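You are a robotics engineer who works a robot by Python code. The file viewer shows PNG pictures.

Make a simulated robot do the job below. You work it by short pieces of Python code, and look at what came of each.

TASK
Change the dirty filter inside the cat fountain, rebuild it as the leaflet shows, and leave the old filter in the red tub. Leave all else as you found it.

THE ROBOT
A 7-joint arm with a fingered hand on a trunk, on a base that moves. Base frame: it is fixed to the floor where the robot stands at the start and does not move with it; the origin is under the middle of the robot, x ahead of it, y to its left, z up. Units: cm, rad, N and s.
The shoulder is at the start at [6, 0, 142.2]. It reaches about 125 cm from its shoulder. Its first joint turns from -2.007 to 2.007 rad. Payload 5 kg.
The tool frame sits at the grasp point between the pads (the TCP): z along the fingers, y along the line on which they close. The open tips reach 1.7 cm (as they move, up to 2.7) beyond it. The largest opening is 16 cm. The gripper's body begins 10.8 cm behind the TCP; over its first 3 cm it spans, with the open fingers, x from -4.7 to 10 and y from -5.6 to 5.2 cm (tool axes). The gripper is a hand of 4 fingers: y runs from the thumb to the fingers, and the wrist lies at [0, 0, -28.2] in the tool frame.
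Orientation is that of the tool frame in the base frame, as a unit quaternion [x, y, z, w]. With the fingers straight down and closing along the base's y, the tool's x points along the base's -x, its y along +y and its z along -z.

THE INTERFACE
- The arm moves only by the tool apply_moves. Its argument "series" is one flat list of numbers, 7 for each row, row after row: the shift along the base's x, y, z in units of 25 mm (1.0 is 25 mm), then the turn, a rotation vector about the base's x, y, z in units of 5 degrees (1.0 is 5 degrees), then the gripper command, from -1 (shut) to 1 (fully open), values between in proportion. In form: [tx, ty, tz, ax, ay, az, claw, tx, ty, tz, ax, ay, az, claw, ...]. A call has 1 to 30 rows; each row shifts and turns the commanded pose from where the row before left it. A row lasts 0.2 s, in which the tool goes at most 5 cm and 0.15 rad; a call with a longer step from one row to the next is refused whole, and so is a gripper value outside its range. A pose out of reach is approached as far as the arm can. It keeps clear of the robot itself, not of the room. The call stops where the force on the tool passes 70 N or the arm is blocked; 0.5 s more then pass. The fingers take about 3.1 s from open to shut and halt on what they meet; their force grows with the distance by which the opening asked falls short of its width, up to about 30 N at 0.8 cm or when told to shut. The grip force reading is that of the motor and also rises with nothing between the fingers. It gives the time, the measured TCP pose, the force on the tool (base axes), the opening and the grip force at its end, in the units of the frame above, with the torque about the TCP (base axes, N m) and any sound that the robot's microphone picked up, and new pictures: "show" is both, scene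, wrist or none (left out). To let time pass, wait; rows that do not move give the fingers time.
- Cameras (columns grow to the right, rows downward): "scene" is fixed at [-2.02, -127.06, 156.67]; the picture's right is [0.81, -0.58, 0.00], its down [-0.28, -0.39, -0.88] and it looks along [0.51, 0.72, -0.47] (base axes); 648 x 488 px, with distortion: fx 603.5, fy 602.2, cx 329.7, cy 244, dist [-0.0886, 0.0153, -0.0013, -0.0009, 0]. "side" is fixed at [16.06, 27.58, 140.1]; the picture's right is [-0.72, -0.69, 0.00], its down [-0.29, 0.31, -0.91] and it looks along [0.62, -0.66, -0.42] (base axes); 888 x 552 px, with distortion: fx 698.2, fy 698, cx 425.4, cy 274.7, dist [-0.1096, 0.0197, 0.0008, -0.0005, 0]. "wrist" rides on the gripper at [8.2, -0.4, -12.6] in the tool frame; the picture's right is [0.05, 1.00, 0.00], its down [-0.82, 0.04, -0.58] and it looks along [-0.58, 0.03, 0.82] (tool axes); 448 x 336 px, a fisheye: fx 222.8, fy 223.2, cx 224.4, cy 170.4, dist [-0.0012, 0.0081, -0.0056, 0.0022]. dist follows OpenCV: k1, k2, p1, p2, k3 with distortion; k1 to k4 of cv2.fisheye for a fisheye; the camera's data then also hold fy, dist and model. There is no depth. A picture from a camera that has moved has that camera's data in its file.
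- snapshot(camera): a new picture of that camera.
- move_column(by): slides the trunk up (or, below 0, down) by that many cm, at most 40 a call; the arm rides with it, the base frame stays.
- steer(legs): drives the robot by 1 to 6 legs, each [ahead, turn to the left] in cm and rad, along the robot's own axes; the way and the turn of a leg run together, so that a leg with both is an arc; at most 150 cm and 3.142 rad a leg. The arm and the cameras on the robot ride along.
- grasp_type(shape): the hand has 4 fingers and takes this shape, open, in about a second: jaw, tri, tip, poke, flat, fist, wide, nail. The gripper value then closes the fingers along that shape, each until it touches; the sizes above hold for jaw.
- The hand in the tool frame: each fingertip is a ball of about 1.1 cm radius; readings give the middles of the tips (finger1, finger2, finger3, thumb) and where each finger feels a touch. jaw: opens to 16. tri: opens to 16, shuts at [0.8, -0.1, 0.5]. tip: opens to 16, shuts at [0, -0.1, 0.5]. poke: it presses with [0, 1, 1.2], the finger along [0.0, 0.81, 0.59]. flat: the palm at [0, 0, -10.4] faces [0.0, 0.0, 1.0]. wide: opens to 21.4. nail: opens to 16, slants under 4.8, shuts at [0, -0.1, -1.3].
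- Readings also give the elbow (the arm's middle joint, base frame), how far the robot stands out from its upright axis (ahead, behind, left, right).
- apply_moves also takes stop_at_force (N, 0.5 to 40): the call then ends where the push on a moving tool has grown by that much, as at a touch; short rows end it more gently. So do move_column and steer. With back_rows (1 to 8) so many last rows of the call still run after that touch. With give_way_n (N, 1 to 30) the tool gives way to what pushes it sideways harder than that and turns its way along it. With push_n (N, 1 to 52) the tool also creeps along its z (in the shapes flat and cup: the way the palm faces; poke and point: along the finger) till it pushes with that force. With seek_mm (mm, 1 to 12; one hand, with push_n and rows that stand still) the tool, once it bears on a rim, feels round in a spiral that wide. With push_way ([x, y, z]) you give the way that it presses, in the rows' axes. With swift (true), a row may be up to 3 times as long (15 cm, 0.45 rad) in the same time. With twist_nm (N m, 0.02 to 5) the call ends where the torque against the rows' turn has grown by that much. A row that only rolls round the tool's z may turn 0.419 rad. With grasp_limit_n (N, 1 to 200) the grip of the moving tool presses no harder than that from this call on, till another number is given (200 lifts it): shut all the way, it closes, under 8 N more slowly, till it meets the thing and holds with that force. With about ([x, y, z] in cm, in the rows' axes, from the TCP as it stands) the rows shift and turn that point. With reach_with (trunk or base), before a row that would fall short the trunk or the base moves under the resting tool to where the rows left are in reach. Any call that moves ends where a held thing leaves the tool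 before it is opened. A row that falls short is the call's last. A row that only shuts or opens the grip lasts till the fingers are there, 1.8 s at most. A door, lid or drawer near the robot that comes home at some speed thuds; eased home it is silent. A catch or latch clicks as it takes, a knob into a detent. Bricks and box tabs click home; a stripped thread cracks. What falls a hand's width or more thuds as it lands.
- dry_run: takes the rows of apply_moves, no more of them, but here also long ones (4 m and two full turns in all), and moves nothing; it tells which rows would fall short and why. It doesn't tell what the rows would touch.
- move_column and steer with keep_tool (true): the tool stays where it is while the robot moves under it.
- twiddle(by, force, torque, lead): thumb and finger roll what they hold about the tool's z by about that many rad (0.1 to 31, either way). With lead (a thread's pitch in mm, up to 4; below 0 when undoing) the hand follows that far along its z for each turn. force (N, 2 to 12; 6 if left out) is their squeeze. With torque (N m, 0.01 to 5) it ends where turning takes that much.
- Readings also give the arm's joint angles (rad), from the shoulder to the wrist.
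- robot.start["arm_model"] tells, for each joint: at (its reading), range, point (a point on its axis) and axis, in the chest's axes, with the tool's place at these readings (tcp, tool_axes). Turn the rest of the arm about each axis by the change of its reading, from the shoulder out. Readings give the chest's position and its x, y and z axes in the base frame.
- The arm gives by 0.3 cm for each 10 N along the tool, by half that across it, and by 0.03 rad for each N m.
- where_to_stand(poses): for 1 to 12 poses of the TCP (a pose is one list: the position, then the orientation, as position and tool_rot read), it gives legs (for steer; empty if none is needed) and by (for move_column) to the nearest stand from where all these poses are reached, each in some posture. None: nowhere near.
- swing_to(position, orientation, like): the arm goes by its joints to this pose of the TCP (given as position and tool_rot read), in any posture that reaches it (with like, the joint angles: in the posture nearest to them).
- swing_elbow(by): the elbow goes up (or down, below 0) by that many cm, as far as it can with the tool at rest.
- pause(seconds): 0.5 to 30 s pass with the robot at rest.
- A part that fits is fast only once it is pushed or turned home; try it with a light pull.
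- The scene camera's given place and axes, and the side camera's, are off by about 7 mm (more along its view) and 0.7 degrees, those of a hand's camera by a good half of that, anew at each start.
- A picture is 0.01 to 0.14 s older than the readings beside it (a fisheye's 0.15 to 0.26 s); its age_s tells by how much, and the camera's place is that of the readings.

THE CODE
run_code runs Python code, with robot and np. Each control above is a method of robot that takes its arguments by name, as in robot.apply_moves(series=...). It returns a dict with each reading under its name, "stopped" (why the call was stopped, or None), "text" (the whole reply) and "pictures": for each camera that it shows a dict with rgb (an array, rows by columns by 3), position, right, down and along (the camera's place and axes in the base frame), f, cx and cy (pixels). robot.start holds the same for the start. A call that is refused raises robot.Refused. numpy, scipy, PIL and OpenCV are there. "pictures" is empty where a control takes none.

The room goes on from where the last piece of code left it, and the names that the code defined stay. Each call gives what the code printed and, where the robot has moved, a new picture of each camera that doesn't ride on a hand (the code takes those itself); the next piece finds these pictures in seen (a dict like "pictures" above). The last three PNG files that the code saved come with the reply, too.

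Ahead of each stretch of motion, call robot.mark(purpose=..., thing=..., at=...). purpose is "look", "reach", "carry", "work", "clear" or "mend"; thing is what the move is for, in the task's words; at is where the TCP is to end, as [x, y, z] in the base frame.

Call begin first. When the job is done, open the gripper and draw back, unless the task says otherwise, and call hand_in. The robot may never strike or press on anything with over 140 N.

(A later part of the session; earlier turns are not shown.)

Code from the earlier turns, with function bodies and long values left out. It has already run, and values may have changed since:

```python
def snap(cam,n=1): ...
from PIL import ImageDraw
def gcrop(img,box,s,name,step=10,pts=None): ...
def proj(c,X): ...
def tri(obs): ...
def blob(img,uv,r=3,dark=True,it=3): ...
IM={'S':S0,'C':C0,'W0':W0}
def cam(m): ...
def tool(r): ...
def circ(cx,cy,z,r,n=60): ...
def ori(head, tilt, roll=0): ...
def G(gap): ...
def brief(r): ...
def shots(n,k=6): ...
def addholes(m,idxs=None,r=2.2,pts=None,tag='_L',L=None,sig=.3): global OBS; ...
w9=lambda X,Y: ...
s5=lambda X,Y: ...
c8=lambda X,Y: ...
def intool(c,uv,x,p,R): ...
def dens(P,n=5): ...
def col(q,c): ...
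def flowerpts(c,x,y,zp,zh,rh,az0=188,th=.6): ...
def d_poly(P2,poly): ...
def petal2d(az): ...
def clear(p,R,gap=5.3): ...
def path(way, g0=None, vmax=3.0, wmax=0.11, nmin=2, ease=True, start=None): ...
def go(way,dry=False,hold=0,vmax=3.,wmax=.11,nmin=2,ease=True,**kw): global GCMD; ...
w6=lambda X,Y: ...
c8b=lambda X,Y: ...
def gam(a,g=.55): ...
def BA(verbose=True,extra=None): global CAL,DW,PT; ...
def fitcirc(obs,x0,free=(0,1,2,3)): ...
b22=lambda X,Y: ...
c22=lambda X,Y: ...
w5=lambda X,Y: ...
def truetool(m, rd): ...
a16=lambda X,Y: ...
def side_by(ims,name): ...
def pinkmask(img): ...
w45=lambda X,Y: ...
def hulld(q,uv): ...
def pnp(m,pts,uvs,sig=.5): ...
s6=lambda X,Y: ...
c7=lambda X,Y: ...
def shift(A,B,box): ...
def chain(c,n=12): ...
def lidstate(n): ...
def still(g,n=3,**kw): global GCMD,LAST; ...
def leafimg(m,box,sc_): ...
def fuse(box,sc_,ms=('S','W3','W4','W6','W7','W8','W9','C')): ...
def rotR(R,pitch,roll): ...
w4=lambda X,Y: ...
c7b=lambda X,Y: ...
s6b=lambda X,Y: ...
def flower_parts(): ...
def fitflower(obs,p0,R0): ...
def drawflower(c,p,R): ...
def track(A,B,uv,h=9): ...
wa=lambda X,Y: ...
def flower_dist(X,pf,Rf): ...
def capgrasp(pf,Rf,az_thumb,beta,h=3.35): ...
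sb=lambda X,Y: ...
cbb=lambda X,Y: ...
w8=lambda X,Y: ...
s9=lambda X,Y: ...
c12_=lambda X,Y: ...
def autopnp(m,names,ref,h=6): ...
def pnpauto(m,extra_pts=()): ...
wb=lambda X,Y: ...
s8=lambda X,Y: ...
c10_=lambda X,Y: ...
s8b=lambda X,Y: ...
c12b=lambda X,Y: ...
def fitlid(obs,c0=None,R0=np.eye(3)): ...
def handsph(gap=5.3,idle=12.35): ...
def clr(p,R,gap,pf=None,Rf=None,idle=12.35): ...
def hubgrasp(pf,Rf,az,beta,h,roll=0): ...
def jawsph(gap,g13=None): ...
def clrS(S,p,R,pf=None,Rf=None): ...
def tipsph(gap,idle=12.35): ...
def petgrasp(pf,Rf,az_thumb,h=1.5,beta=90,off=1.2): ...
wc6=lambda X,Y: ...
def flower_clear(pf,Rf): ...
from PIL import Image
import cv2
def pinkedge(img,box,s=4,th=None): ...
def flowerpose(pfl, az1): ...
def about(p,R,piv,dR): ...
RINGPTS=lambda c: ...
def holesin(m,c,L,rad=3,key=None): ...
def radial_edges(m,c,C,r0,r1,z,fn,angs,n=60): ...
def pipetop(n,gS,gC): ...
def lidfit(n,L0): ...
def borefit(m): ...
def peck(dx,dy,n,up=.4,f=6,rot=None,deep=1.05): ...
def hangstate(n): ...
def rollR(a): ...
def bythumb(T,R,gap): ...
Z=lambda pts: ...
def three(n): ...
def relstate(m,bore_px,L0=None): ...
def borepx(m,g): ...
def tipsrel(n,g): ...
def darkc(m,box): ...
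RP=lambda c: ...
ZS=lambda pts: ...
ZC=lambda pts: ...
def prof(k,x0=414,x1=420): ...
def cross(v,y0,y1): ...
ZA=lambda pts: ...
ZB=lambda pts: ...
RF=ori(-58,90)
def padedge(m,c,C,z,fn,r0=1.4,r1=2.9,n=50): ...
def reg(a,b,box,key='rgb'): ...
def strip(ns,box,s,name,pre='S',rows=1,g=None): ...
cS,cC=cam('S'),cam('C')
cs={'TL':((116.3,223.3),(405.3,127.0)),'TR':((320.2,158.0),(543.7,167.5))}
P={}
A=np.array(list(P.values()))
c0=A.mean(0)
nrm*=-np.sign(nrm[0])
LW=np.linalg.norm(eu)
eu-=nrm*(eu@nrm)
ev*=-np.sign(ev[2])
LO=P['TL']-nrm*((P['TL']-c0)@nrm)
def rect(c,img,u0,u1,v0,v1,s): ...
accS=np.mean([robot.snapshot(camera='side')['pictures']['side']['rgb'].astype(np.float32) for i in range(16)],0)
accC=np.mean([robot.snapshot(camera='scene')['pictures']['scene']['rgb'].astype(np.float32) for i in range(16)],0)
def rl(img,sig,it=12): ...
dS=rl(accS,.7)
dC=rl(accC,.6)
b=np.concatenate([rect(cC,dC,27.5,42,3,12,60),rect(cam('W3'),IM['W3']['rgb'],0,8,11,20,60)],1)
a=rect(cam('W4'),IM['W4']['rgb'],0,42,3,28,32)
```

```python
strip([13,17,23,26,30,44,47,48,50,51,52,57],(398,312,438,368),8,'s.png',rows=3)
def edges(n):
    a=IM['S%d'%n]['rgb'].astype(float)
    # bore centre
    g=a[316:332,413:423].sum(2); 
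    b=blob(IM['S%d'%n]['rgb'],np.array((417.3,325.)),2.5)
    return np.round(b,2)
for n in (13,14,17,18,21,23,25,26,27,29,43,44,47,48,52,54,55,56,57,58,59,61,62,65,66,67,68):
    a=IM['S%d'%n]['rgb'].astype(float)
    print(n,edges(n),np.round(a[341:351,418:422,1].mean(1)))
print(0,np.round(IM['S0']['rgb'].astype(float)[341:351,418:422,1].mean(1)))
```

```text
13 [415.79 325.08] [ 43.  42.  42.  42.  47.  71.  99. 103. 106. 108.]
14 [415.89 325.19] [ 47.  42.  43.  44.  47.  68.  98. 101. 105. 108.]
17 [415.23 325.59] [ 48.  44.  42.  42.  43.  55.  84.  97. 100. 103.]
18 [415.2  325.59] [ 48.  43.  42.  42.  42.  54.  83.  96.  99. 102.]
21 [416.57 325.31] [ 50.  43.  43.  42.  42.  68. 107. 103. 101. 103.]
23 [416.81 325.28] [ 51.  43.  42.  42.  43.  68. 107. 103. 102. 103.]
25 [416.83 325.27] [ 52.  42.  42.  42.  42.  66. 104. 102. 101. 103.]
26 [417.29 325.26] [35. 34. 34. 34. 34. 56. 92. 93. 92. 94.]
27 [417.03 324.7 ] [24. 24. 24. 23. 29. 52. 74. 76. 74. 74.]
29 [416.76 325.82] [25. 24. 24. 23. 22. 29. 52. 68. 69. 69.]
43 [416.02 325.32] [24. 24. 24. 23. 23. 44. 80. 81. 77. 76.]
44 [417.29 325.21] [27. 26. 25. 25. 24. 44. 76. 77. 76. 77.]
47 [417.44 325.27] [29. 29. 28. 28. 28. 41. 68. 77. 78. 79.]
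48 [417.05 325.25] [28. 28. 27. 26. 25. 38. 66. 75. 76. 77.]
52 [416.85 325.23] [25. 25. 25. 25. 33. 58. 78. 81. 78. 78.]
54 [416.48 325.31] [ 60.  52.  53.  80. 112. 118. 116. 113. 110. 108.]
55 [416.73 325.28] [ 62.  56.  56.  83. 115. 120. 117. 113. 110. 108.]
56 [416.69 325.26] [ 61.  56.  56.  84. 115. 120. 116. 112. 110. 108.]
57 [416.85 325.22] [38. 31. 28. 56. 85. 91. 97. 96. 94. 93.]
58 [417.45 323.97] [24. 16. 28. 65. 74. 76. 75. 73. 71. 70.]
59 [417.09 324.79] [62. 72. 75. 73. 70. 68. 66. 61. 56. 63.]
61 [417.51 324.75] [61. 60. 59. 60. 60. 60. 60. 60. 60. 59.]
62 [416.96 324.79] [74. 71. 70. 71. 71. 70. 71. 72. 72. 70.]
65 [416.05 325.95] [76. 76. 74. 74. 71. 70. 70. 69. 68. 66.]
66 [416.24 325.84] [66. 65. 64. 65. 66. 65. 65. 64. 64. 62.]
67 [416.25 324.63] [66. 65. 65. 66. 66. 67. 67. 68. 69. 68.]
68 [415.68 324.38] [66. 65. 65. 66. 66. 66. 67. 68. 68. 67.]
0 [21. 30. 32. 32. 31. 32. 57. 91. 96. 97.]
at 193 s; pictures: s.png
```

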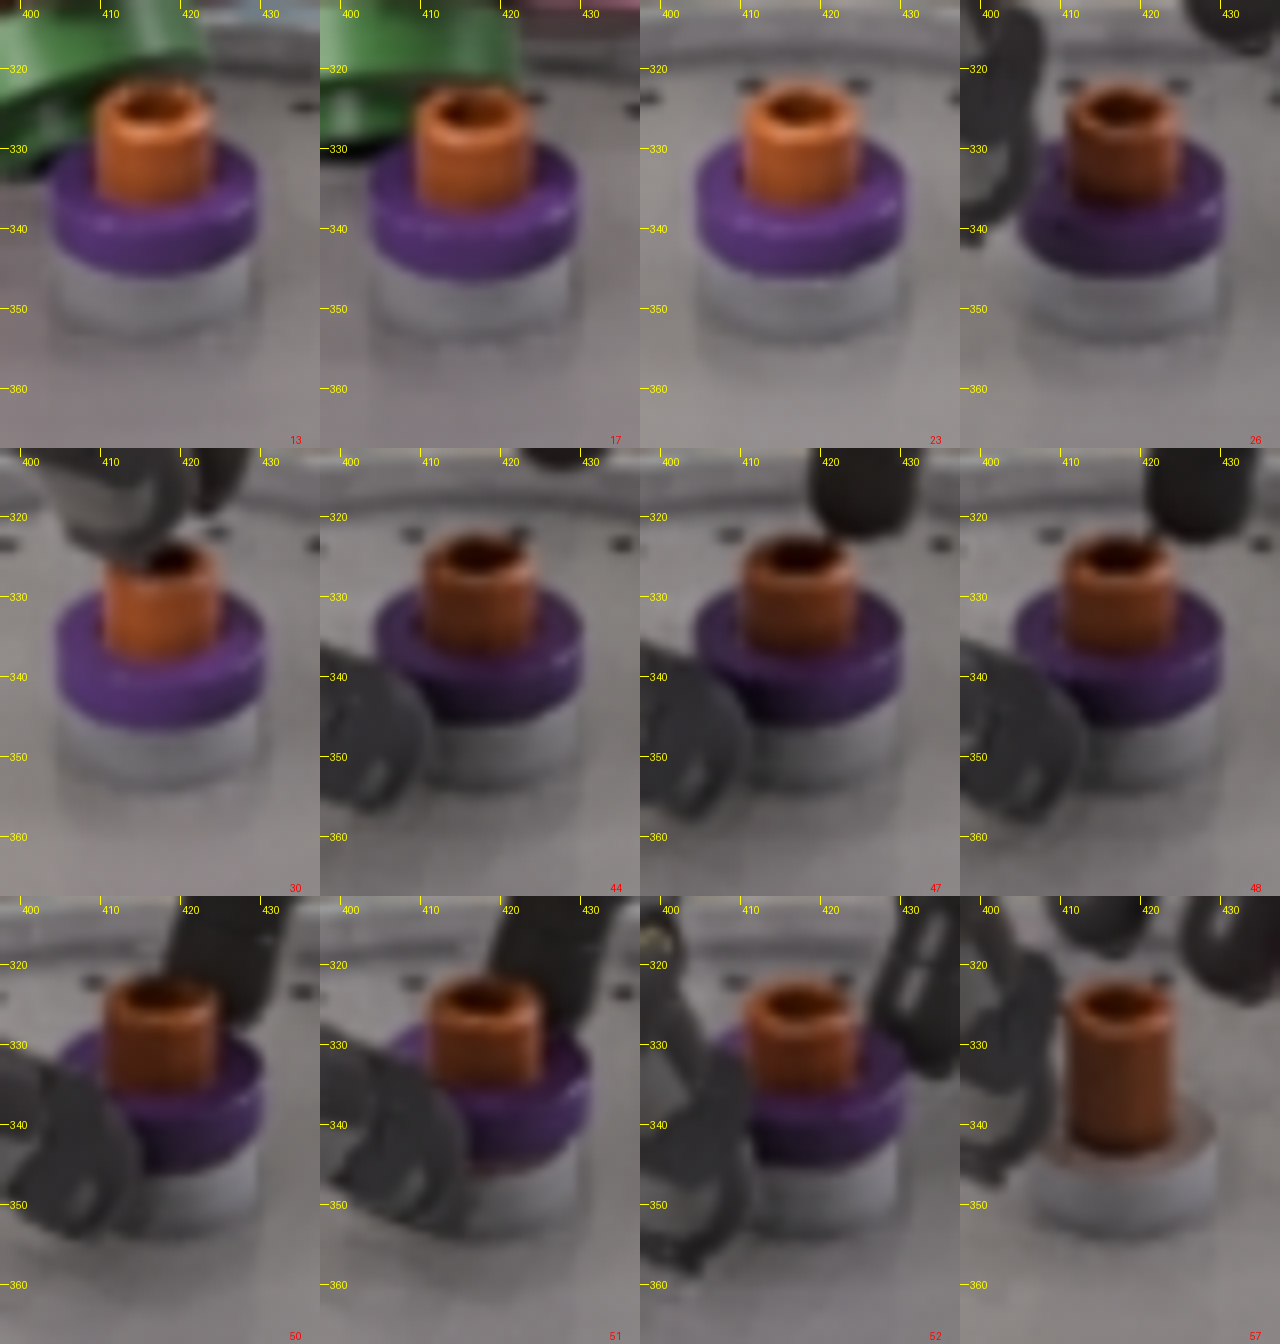

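```python
def pipey(k=4):
    im=snap('side',k); return np.round(blob(im['rgb'],np.array((416.5,325.)),2.5),2)
robot.mark(purpose='mend',thing='pump and pipe (press home)',at=[75.75,-35.0,91.9])
LOG=[]
for i in range(10):
    r=robot.apply_moves(series=[0,0,-.09/2.5,0,0,0,G(0.6)]+[0,0,0,0,0,0,G(0.6)]*3,grasp_limit_n=16); LAST=r; GCMD=G(.6)
    y=pipey(); LOG.append((r,y))
    print(i,r['t'],r['position'],r.get('mean force'),r['grasp_force'],[t is not None for t in r.get('touch',[])],r.get('heard'),y,r['stopped'])
    if r.get('heard') or r['mean force'][2]>9 or r['stopped']: break
shots(69)
```

```text
0 194.3 [75.75, -34.9, 92.3] [-0.35, -0.24, -0.16] 16.1 [False, True, False, True] None [416.22 325.04] None
1 195.2 [75.61, -34.92, 92.17] [-0.2, -0.41, 0.36] 15.6 [False, True, False, True] None [416.31 325.25] None
2 196.1 [75.61, -34.93, 92.12] [-0.43, -0.11, 1.94] 16.0 [False, True, False, True] None [416.05 325.35] None
3 197.0 [75.72, -34.94, 92.23] [-0.61, -0.39, 2.87] 16.2 [False, True, False, True] None [415.83 325.31] None
4 197.9 [75.72, -34.97, 92.18] [-0.68, 0.03, 4.22] 16.2 [False, True, False, True] None [415.91 325.4 ] None
5 198.8 [75.73, -34.96, 92.16] [-0.44, -0.22, 4.8] 16.4 [False, True, False, True] None [416.04 325.71] None
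6 199.7 [75.73, -35.0, 92.14] [-0.07, -0.45, 4.64] 16.0 [False, True, False, True] None [416.46 325.64] None
7 200.6 [75.81, -34.94, 91.96] [-0.54, -0.33, 6.72] 16.3 [False, True, False, True] None [415.74 326.02] None
8 201.5 [75.81, -34.95, 91.95] [-0.77, -0.15, 7.77] 16.4 [False, True, False, True] None [415.84 326.  ] None
9 202.4 [75.82, -34.96, 91.93] [-0.92, 0.27, 9.73] 16.0 [False, True, False, True] None [415.82 326.  ] None
at 202 s; pictures: scene, side
```

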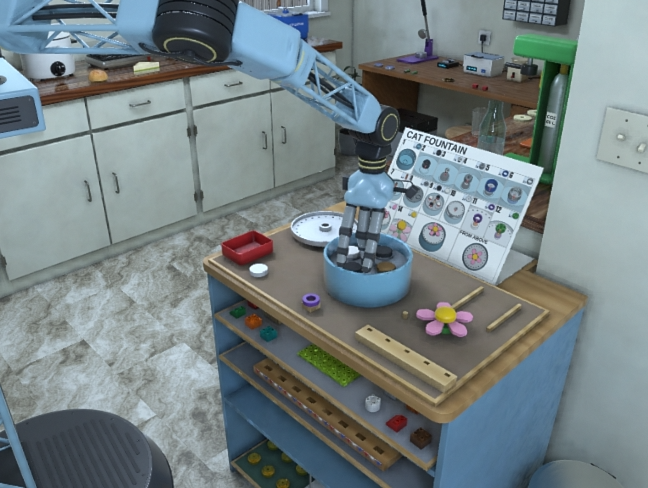

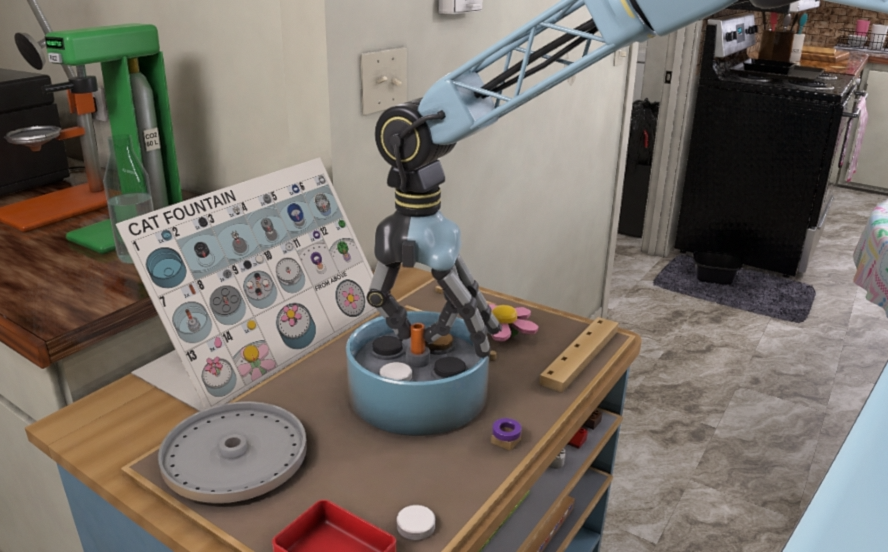

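```python
robot.mark(purpose='work',thing='pipe (light test pull)',at=[75.8,-35.0,92.1])
r=robot.apply_moves(series=[0,0,.14/2.5,0,0,0,GCMD]*3+[0,0,0,0,0,0,GCMD]*3); LAST=r
print(r['t'],r['position'],r.get('mean force'),r.get('heard'),pipey())
for i in range(8):
    r=robot.apply_moves(series=[0,0,.05/2.5,0,0,0,GCMD]+[0,0,0,0,0,0,GCMD]*3); LAST=r
    y=pipey(); LOG.append((r,y))
    print(i,r['t'],r['position'],r.get('mean force'),r['grasp_force'],r.get('heard'),y,r['stopped'])
    if r.get('heard') or r['mean force'][2]<-2.2 or y[1]<325.55 or r['stopped']: break
shots(70)
```

```text
203.7 [75.79, -34.95, 91.99] [0.16, 0.28, 3.74] None [415.95 326.05]
0 204.6 [75.72, -35.1, 92.05] [-0.15, 0.01, 1.6] 16.2 None [415.99 325.91] None
1 205.5 [75.72, -35.1, 92.05] [-0.18, 0.03, 1.54] 15.9 None [415.84 325.93] None
2 206.4 [75.72, -35.1, 92.05] [-0.05, 0.09, 1.02] 16.0 None [415.97 325.89] None
3 207.3 [75.7, -34.99, 92.25] [-0.03, 0.41, 0.99] 16.0 None [416.51 325.31] None
at 207 s; pictures: scene, side
```

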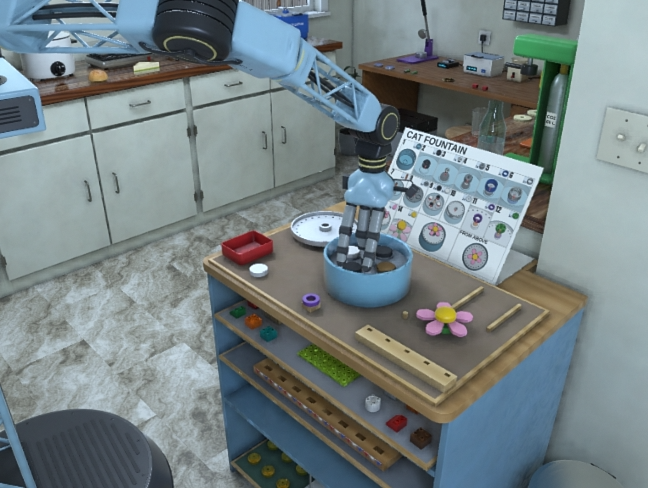

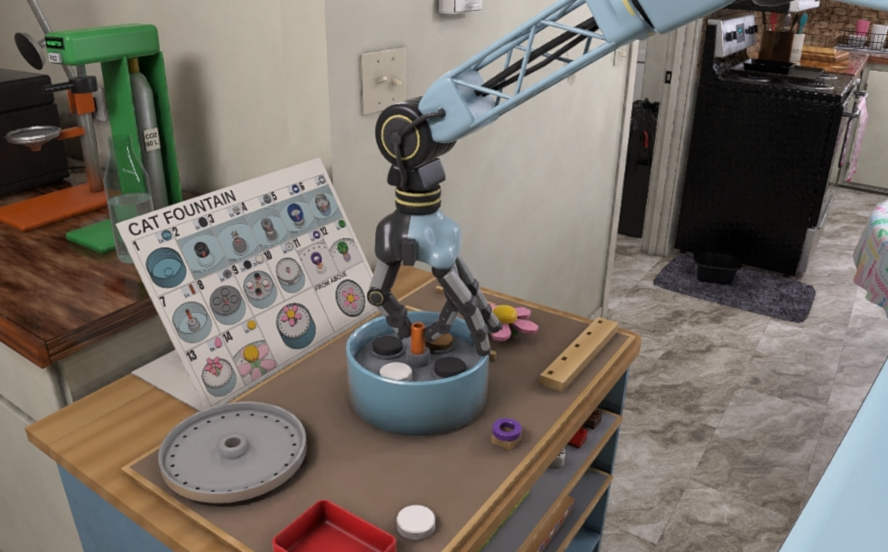

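```python
def lin(a): return (a/255.)**2.2
def edge1(v,lo=2):
    t=(v-v[:lo].mean())/(v[-lo:].mean()-v[:lo].mean()); return (1-t).sum()-.5
print('ring bottom / left / right (side), per picture')
for n in (0,2,3,21,23,25,26,29,30,31,43,44,47,48,52):
    a=IM['S%d'%n]['rgb'].astype(float); g=a[...,1]
    yb=343+edge1(g[343:351,417:421].mean(1))
    xl=400+edge1(g[339:341,400:409].mean(0)); xr=426+edge1(g[338:340,426:435].mean(0))
    print(n,round(yb,2),round(xl,2),round(xr,2),round((xl+xr)/2,2))
print('pipe silhouette')
for n in (23,25,26,29,30,31,44,52,54,55,56,57,61,62,64,65,66,67,68,69,70):
    a=IM['S%d'%n]['rgb'].astype(float); o=a[...,0]-a[...,2]
    row=o[328:331,405:430].mean(0); w=np.clip(row/np.percentile(row,75)*2,0,1); w[w<.15]=0
    top=o[317:325,414:421].mean(1)
    print(n,round(405+(w*np.arange(25)).sum()/w.sum(),2),round(w.sum(),1),np.round(top))
strip([0,2,23,25,30,31],(398,325,438,360),11,'s.png',rows=2)
strip([0,2,23,25,30,31,54,56,61,65,69,70],(353,228,385,260),11,'c.png',pre='C',rows=3)
```

```text
ring bottom / left / right (side), per picture
0 347.22 404.37 429.69 417.03
2 347.21 404.34 429.72 417.03
3 347.2 404.43 429.7 417.07
21 346.04 404.65 430.29 417.47
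23 346.02 404.67 430.45 417.56
25 346.08 404.67 430.39 417.53
26 346.19 411.75 429.87 420.81
29 346.92 403.77 430.45 417.11
30 346.92 404.64 430.48 417.56
31 347.05 404.55 430.15 417.35
43 346.1 401.78 430.59 416.19
44 346.22 407.33 429.97 418.65
47 346.65 405.56 430.01 417.79
48 346.73 401.88 429.99 415.94
52 345.6 401.66 430.23 415.95
pipe silhouette
23 417.67 15.3 [ 1.  1.  2.  8. 26. 54. 76. 84.]
25 417.69 15.3 [ 1.  1.  2.  8. 26. 54. 76. 84.]
26 418.18 15.5 [ 1.  1.  1.  6. 19. 40. 56. 58.]
29 418.03 16.0 [ 1.  1.  0.  2.  8. 25. 45. 57.]
30 417.83 16.1 [ 3.  3.  3.  3.  4.  5.  8. 12.]
31 418.11 17.6 [1. 1. 1. 2. 3. 3. 3. 3.]
44 417.49 15.7 [ 1.  1.  1.  3. 11. 24. 35. 40.]
52 417.74 15.2 [ 1.  1.  1.  5. 19. 41. 59. 64.]
54 417.35 15.8 [ 1.  0.  1.  8. 25. 53. 76. 84.]
55 417.28 15.7 [ 1.  1.  2.  8. 25. 53. 78. 86.]
56 417.27 15.7 [ 2.  1.  2.  8. 26. 54. 78. 86.]
57 418.2 16.6 [ 3.  2.  2.  4. 14. 31. 48. 55.]
61 417.55 15.2 [-32. -31. -27. -17.   5.  35.  56.  63.]
62 417.43 15.2 [-18. -23. -28. -27. -15.   9.  35.  51.]
64 416.9 14.4 [ 2.  3.  3.  3.  4.  5.  7. 11.]
65 416.98 15.2 [-37. -36. -35. -33. -23.   1.  35.  64.]
66 416.89 15.3 [-34. -33. -32. -29. -18.   9.  43.  67.]
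67 416.63 14.5 [-33. -33. -27. -12.  18.  52.  72.  78.]
68 416.29 15.0 [-34. -32. -26.  -8.  23.  56.  74.  79.]
69 416.56 15.2 [-34. -33. -33. -30. -20.   5.  40.  66.]
70 416.97 14.8 [-34. -33. -32. -24.  -3.  33.  64.  77.]
at 207 s; pictures: s.png, c.png
```

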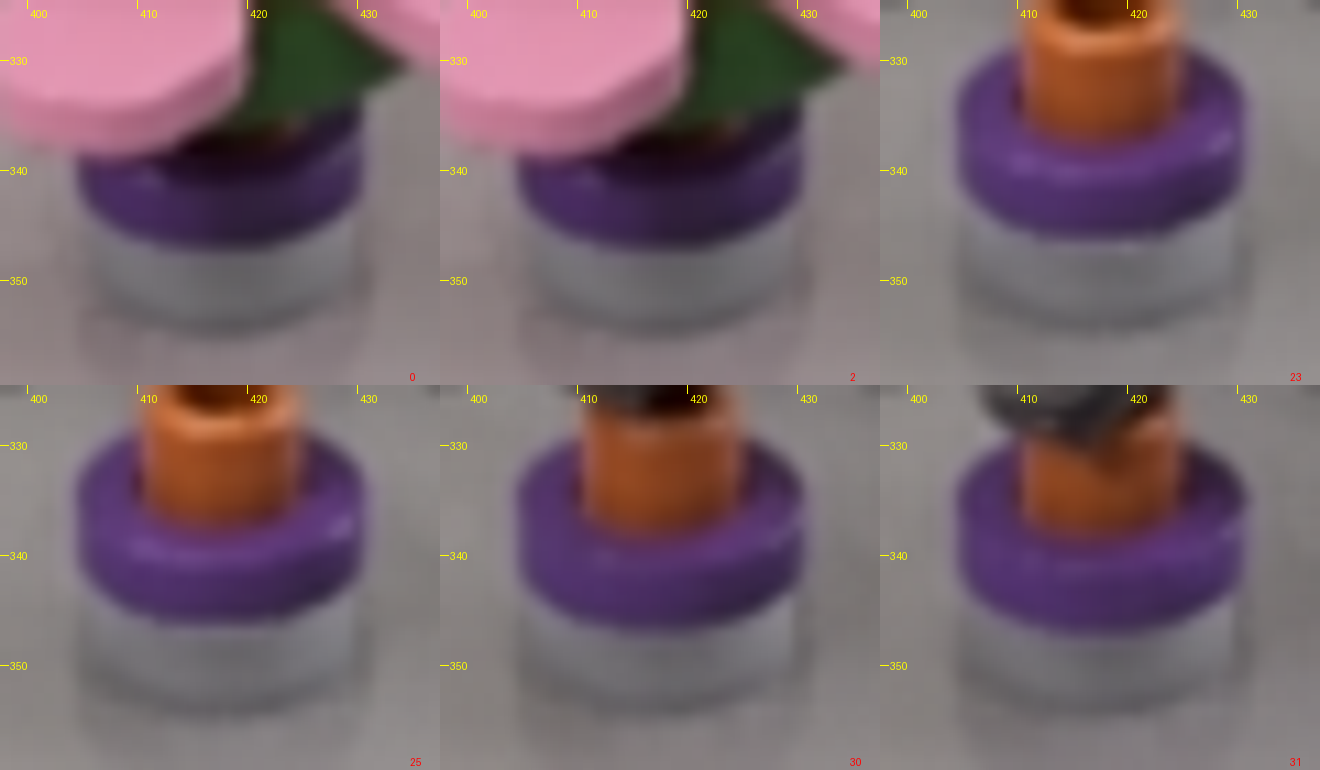

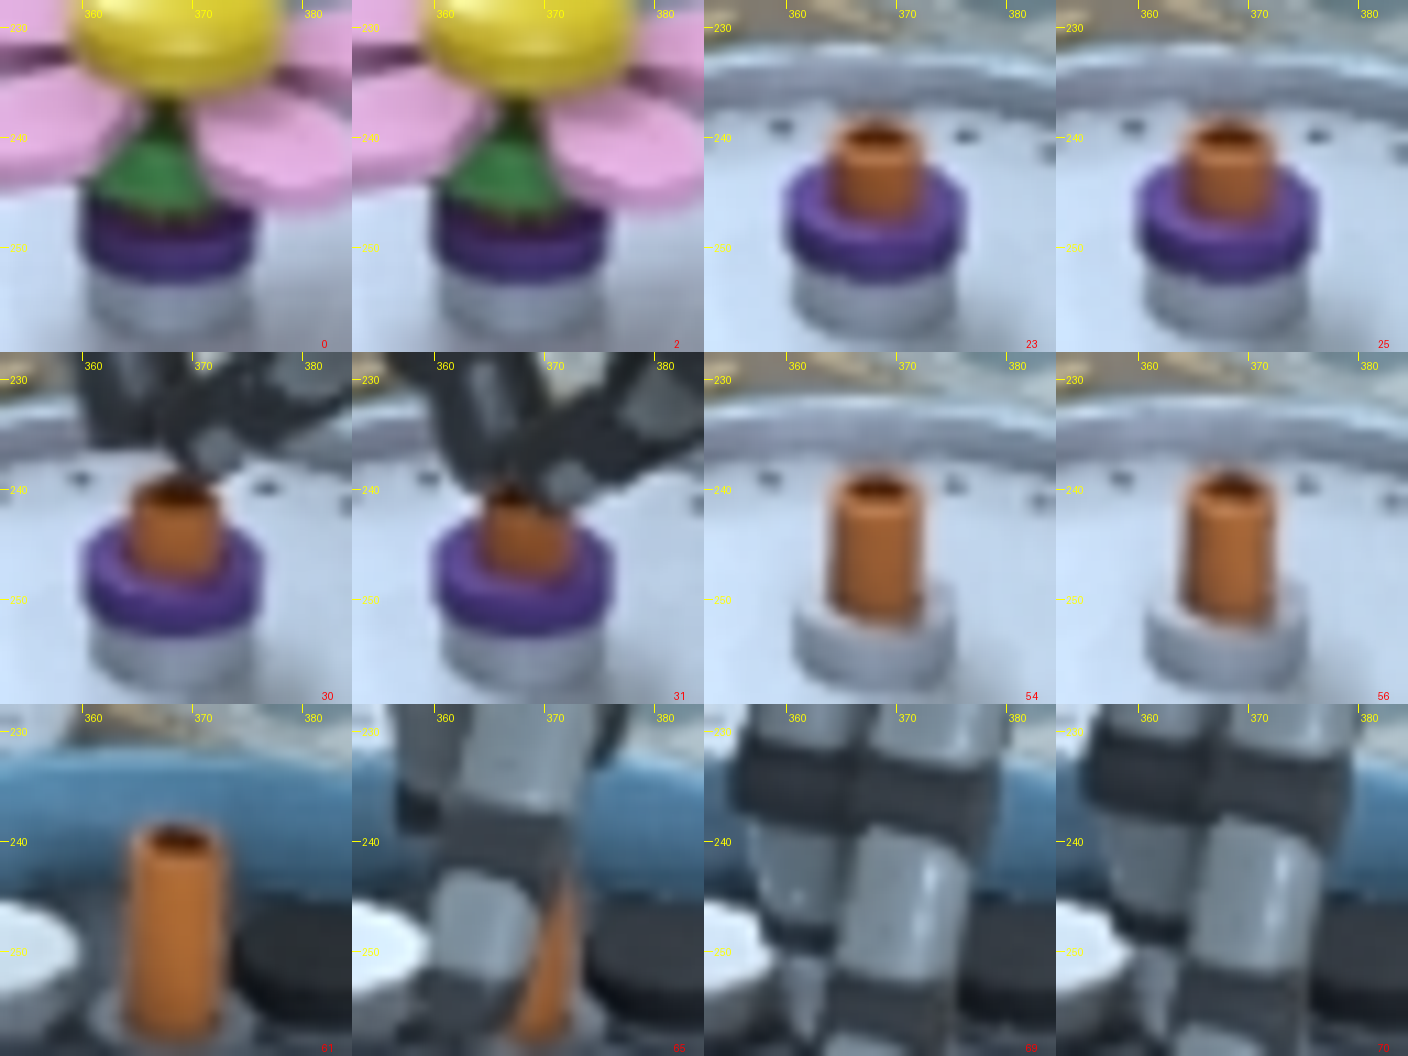

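```python
def topy(k=4):
    a=snap('side',k)['rgb'].astype(float); o=(a[...,0]-a[...,2])[317:325,414:421].mean(1)
    j=np.where(o>15)[0]; 
    if len(j)==0: return None
    j=j[0]; return round(317+j-1+(15-o[j-1])/(o[j]-o[j-1]),2)
robot.mark(purpose='mend',thing='pump and pipe (press and turn home)',at=[75.75,-35.0,91.9])
r=robot.apply_moves(series=[0,0,-.16/2.5,0,0,0,G(.3)]*4+[0,0,0,0,0,0,G(.3)]*3,grasp_limit_n=24); LAST=r; GCMD=G(.3); brief(r); print(topy())
p,R=tool(LAST); ab=(R@np.array([0.05,-.1,0])).tolist()
if not r.get('heard'):
    r=robot.apply_moves(series=[0,0,0,0,0,-.6,GCMD]*9+[0,0,0,0,0,0,GCMD]*3,about=ab,twist_nm=.2); LAST=r; brief(r); print(topy())
shots(71)
gcrop(gam(IM['W71']['rgb'],.7),(100,60,400,260),4,'w.png')
gcrop(IM['S71']['rgb'],(370,290,510,380),9,'s.png')
```

```text
stopped : None | t : 208.8 | position : [75.85, -35.0, 91.93] | tool_rot : [0.874, -0.485, 0.0, 0.002] | wrist_force : [-0.4, 0.2, 9.9] | mean force : [-1.03, 0.28, 9.55] | torque : [-0.07, 0.08, 0.02] | finger_gap : 1.54 | grasp_force : 24.0 | fingertips : [[2.98, 10.25, 0.2], [0.02, 1.64, 0.61], [-2.99, 9.47, 0.5], [-0.01, -1.89, 0.32]] | touch : [None, [-0.09, 0.86, 0.65], None, [0.0, -1.01, 0.27]] | joint angles : [0.976, 1.47, 0.927, 1.321, 1.868, -0.986, -0.337] | joints allow a turn about the tool's z of : [3.84, -2.618] | chest position : [-0.09, -0.05, 142.11] | 
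322.33
stopped : None | t : 211.3 | position : [75.84, -34.97, 91.89] | tool_rot : [0.739, -0.674, 0.003, 0.003] | wrist_force : [-1.2, -0.3, 10.5] | mean force : [-1.3, -0.35, 9.61] | torque : [0.0, 0.12, 0.05] | finger_gap : 1.54 | grasp_force : 24.1 | fingertips : [[2.98, 10.25, 0.2], [0.02, 1.64, 0.61], [-2.99, 9.47, 0.5], [-0.01, -1.89, 0.32]] | touch : [None, [0.04, 0.88, 0.58], None, [0.11, -0.99, 0.3]] | joint angles : [0.955, 1.445, 0.881, 1.325, 1.909, -0.955, 0.124] | joints allow a turn about the tool's z of : [3.316, -3.142] | chest position : [-0.1, -0.06, 142.11] | 
322.22
at 211 s; pictures: scene, side, w.png, s.png
```

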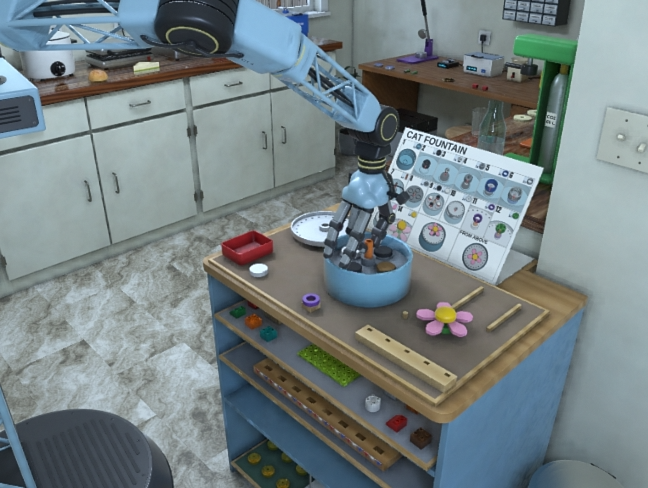

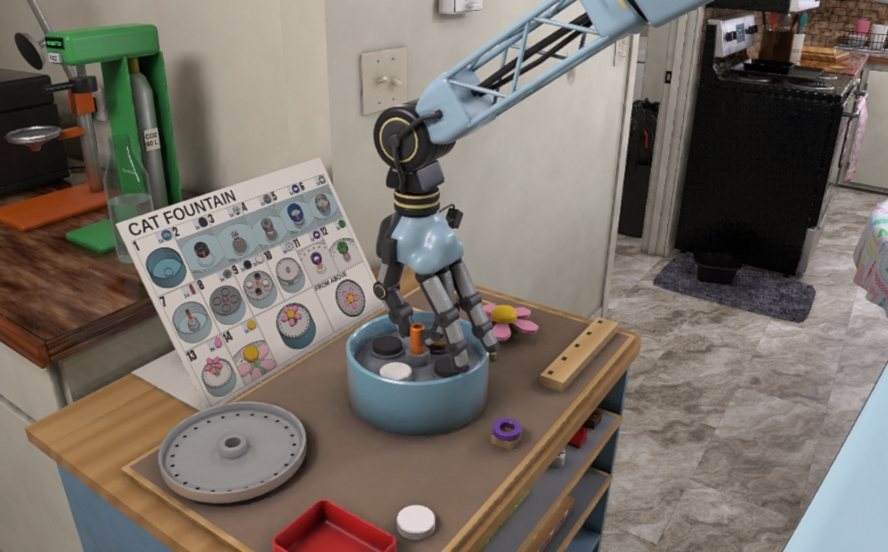

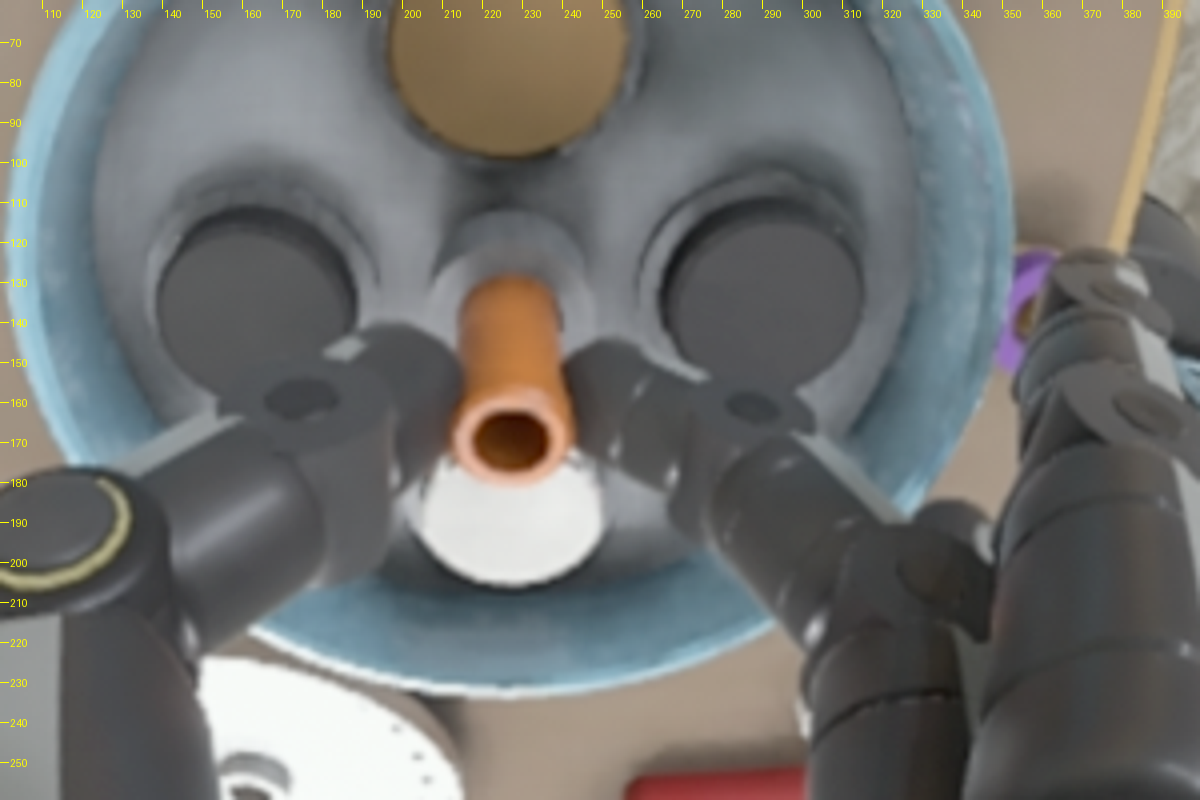

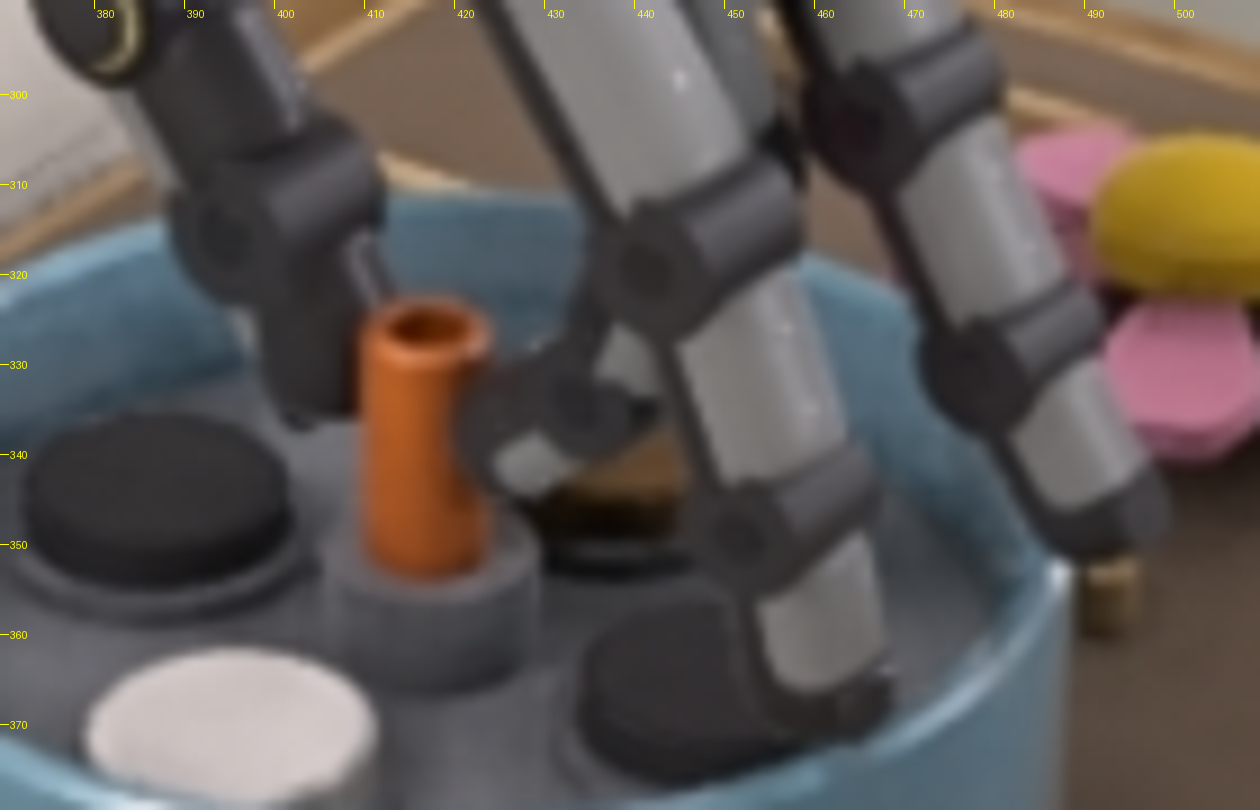

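```python
def step(d,rot=(0,0,0),n=1,hold=3,**kw):
    global LAST
    r=robot.apply_moves(series=(list(np.array(d,float)/2.5/n)+list(np.array(rot,float)/5/n)+[GCMD])*n+[0,0,0,0,0,0,GCMD]*hold,**kw); LAST=r
    print(r['t'],r['position'],'F',r.get('mean force'),'T',r['torque'],r['grasp_force'],[t is not None for t in r.get('touch',[])],'heard',r.get('heard'),r['stopped'])
    return r
def pipex(k=4):
    a=snap('side',k)['rgb'].astype(float); o=a[...,0]-a[...,2]
    row=o[340:348,405:430].mean(0); return round(405+edge1(row[:10]),2)
print(pipex(),[round(405+edge1((IM['S%d'%n]['rgb'].astype(float)[340:348,405:415,0]-IM['S%d'%n]['rgb'].astype(float)[340:348,405:415,2]).mean(0)),2) for n in (61,62,64,65,66,69,70,71)])
for d in [(-.12,-.03,-.05),(-.08,0,-.15),(0,0,-.2)]:
    r=step(d); print('   ',topy(),pipex())
    if r.get('heard'): break
shots(72)
```

```text
409.9 [np.float64(410.6), np.float64(410.6), np.float64(410.54), np.float64(410.55), np.float64(410.66), np.float64(410.5), np.float64(410.67), np.float64(409.9)]
212.2 [75.71, -34.82, 91.86] F [1.07, 0.04, 9.68] T [0.0, 0.1, 0.04] 24.0 [False, True, False, True] heard None None
    322.23 410.12
213.1 [75.7, -34.83, 91.82] F [1.36, -0.23, 12.97] T [-0.02, 0.05, 0.04] 24.5 [False, True, False, True] heard None None
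    322.24 410.34
214.0 [75.71, -34.86, 91.79] F [2.24, -0.49, 15.43] T [-0.03, 0.07, 0.0] 24.0 [False, True, False, True] heard None None
    322.28 410.37
at 214 s; pictures: scene, side
```

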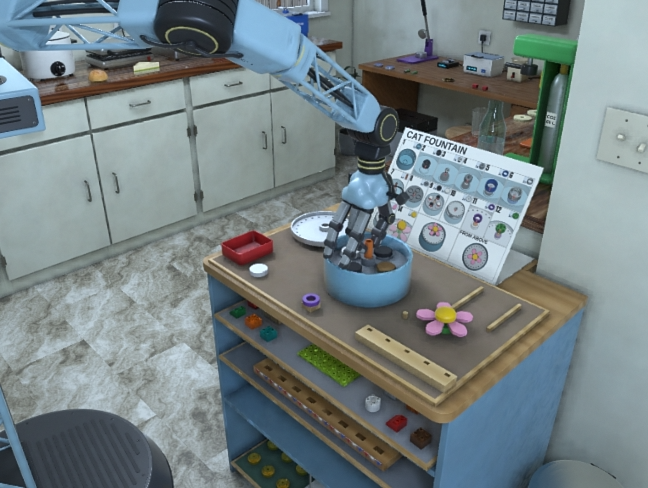

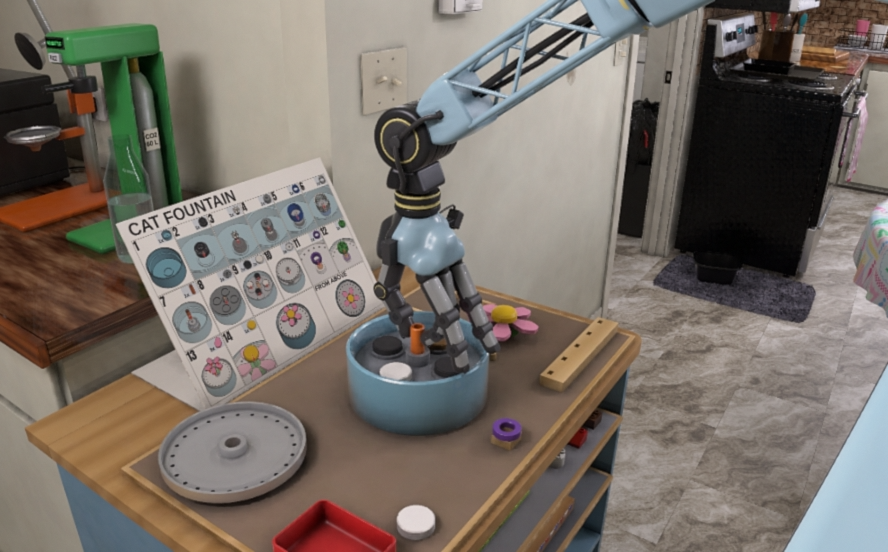

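```python
robot.mark(purpose='work',thing='pipe (light test pull)',at=[75.75,-34.9,92.3])
r=step((.07,0,.85),n=4); print('   ',topy(),pipex())
for i in range(4):
    r=step((0,0,.1)); t=topy(); print('   ',t,pipex())
    if r.get('heard') or r['mean force'][2]<-2 or t<321.7: break
shots(73)
```

```text
215.5 [75.72, -35.0, 91.93] F [-0.07, 0.03, 1.27] T [-0.03, 0.05, 0.02] 24.2 [False, True, False, True] heard None None
    322.3 410.61
216.4 [75.71, -35.02, 91.95] F [-0.17, -0.22, 0.46] T [0.01, 0.03, 0.0] 23.8 [False, True, False, True] heard None None
    322.21 410.66
217.3 [75.61, -34.85, 92.06] F [-0.83, -0.01, -0.04] T [-0.03, 0.07, 0.0] 23.9 [False, True, False, True] heard None None
    321.66 410.42
at 217 s; pictures: scene, side
```

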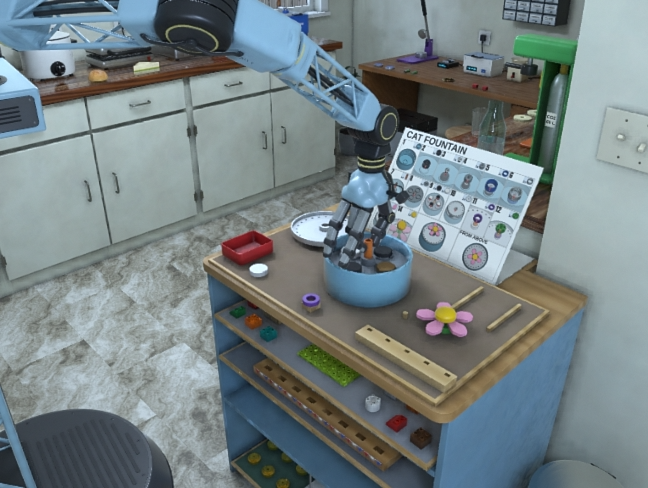

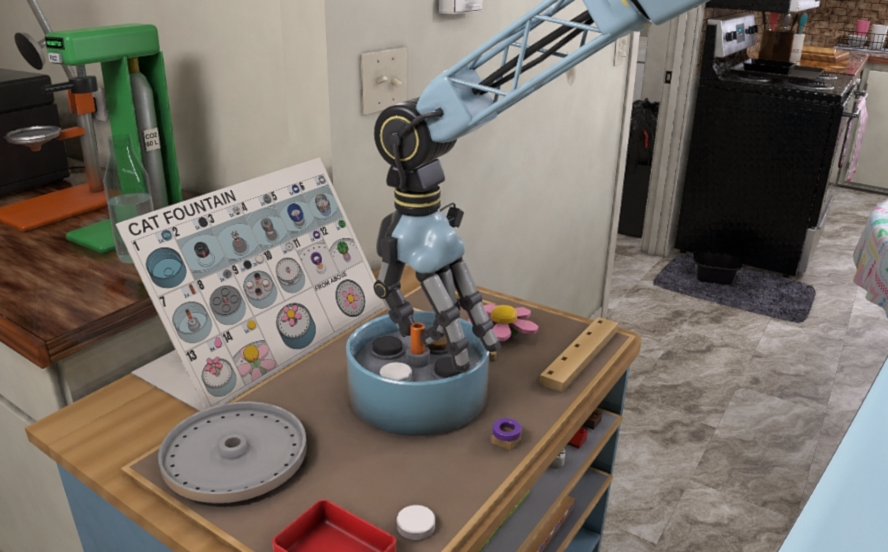

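```python
robot.mark(purpose='mend',thing='pump and pipe (press home)',at=[75.6,-35.0,94.0])
r=still(G(2.9),1)
p,R=tool(LAST)
r=go([(np.array([75.68,-34.92,94.2]),ori(-68,90),G(2.9)),(np.array([75.62,-34.98,95.1]),RF,G(1.0))],vmax=1.0,wmax=.1,nmin=6)
r=robot.apply_moves(series=[0,0,0,0,0,0,G(.3)]*2,grasp_limit_n=14); LAST=r; GCMD=G(.3); brief(r)
shots(74)
c=cam('W74'); p,R=tool(LAST)
gcrop(gam(IM['W74']['rgb'],.7),(170,100,280,200),9,'w.png',pts=[tuple(q) for q in proj(c,circ(75.79,-34.9,92.6,1.0,n=24))])
gcrop(IM['S74']['rgb'],(390,295,450,365),12,'s.png')
```

```text
stopped : None | t : 218.8 | position : [75.63, -34.84, 92.06] | tool_rot : [0.739, -0.674, 0.002, 0.0] | wrist_force : [-0.8, -0.5, 0.2] | mean force : [-0.07, 0.18, 0.25] | torque : [0.03, -0.01, 0.01] | finger_gap : 2.94 | grasp_force : 0.0 | fingertips : [[3.02, 11.83, -0.88], [-0.03, 2.58, 0.57], [-3.03, 12.36, -1.35], [-0.04, -2.61, 0.42]] | joint angles : [0.96, 1.44, 0.883, 1.333, 1.909, -0.951, 0.129] | joints allow a turn about the tool's z of : [3.316, -3.142] | chest position : [-0.1, 0.02, 142.12] | 
stopped : None | t : 220.5 | position : [75.66, -35.12, 95.23] | tool_rot : [0.874, -0.485, 0.0, 0.002] | wrist_force : [-0.2, -0.4, 0.1] | torque : [0.01, -0.02, 0.0] | finger_gap : 1.56 | grasp_force : 4.2 | fingertips : [[2.98, 12.17, -1.25], [0.02, 1.55, 0.5], [-2.93, 11.95, -1.01], [0.05, -1.88, 0.4]] | joint angles : [0.993, 1.422, 0.944, 1.36, 1.887, -1.007, -0.33] | joints allow a turn about the tool's z of : [3.84, -2.618] | chest position : [-0.12, 0.01, 142.12] | 
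  err to goal [ 0.04 -0.14  0.13] [-0.201  0.111 -0.054]
stopped : None | t : 222.0 | position : [75.54, -35.1, 95.17] | tool_rot : [0.874, -0.486, 0.001, 0.002] | wrist_force : [-0.3, 0.7, 1.5] | mean force : [0.11, 0.09, 0.06] | torque : [0.04, -0.02, -0.02] | finger_gap : 0.0 | grasp_force : 14.3 | fingertips : [[3.02, 10.82, -0.16], [0.04, 0.79, 0.62], [-2.96, 11.45, -0.52], [-0.02, -1.04, 0.45]] | joint angles : [0.991, 1.424, 0.944, 1.358, 1.887, -1.007, -0.33] | joints allow a turn about the tool's z of : [3.84, -2.618] | chest position : [-0.11, 0.02, 142.12] |
at 222 s; pictures: scene, side, w.png, s.png
```

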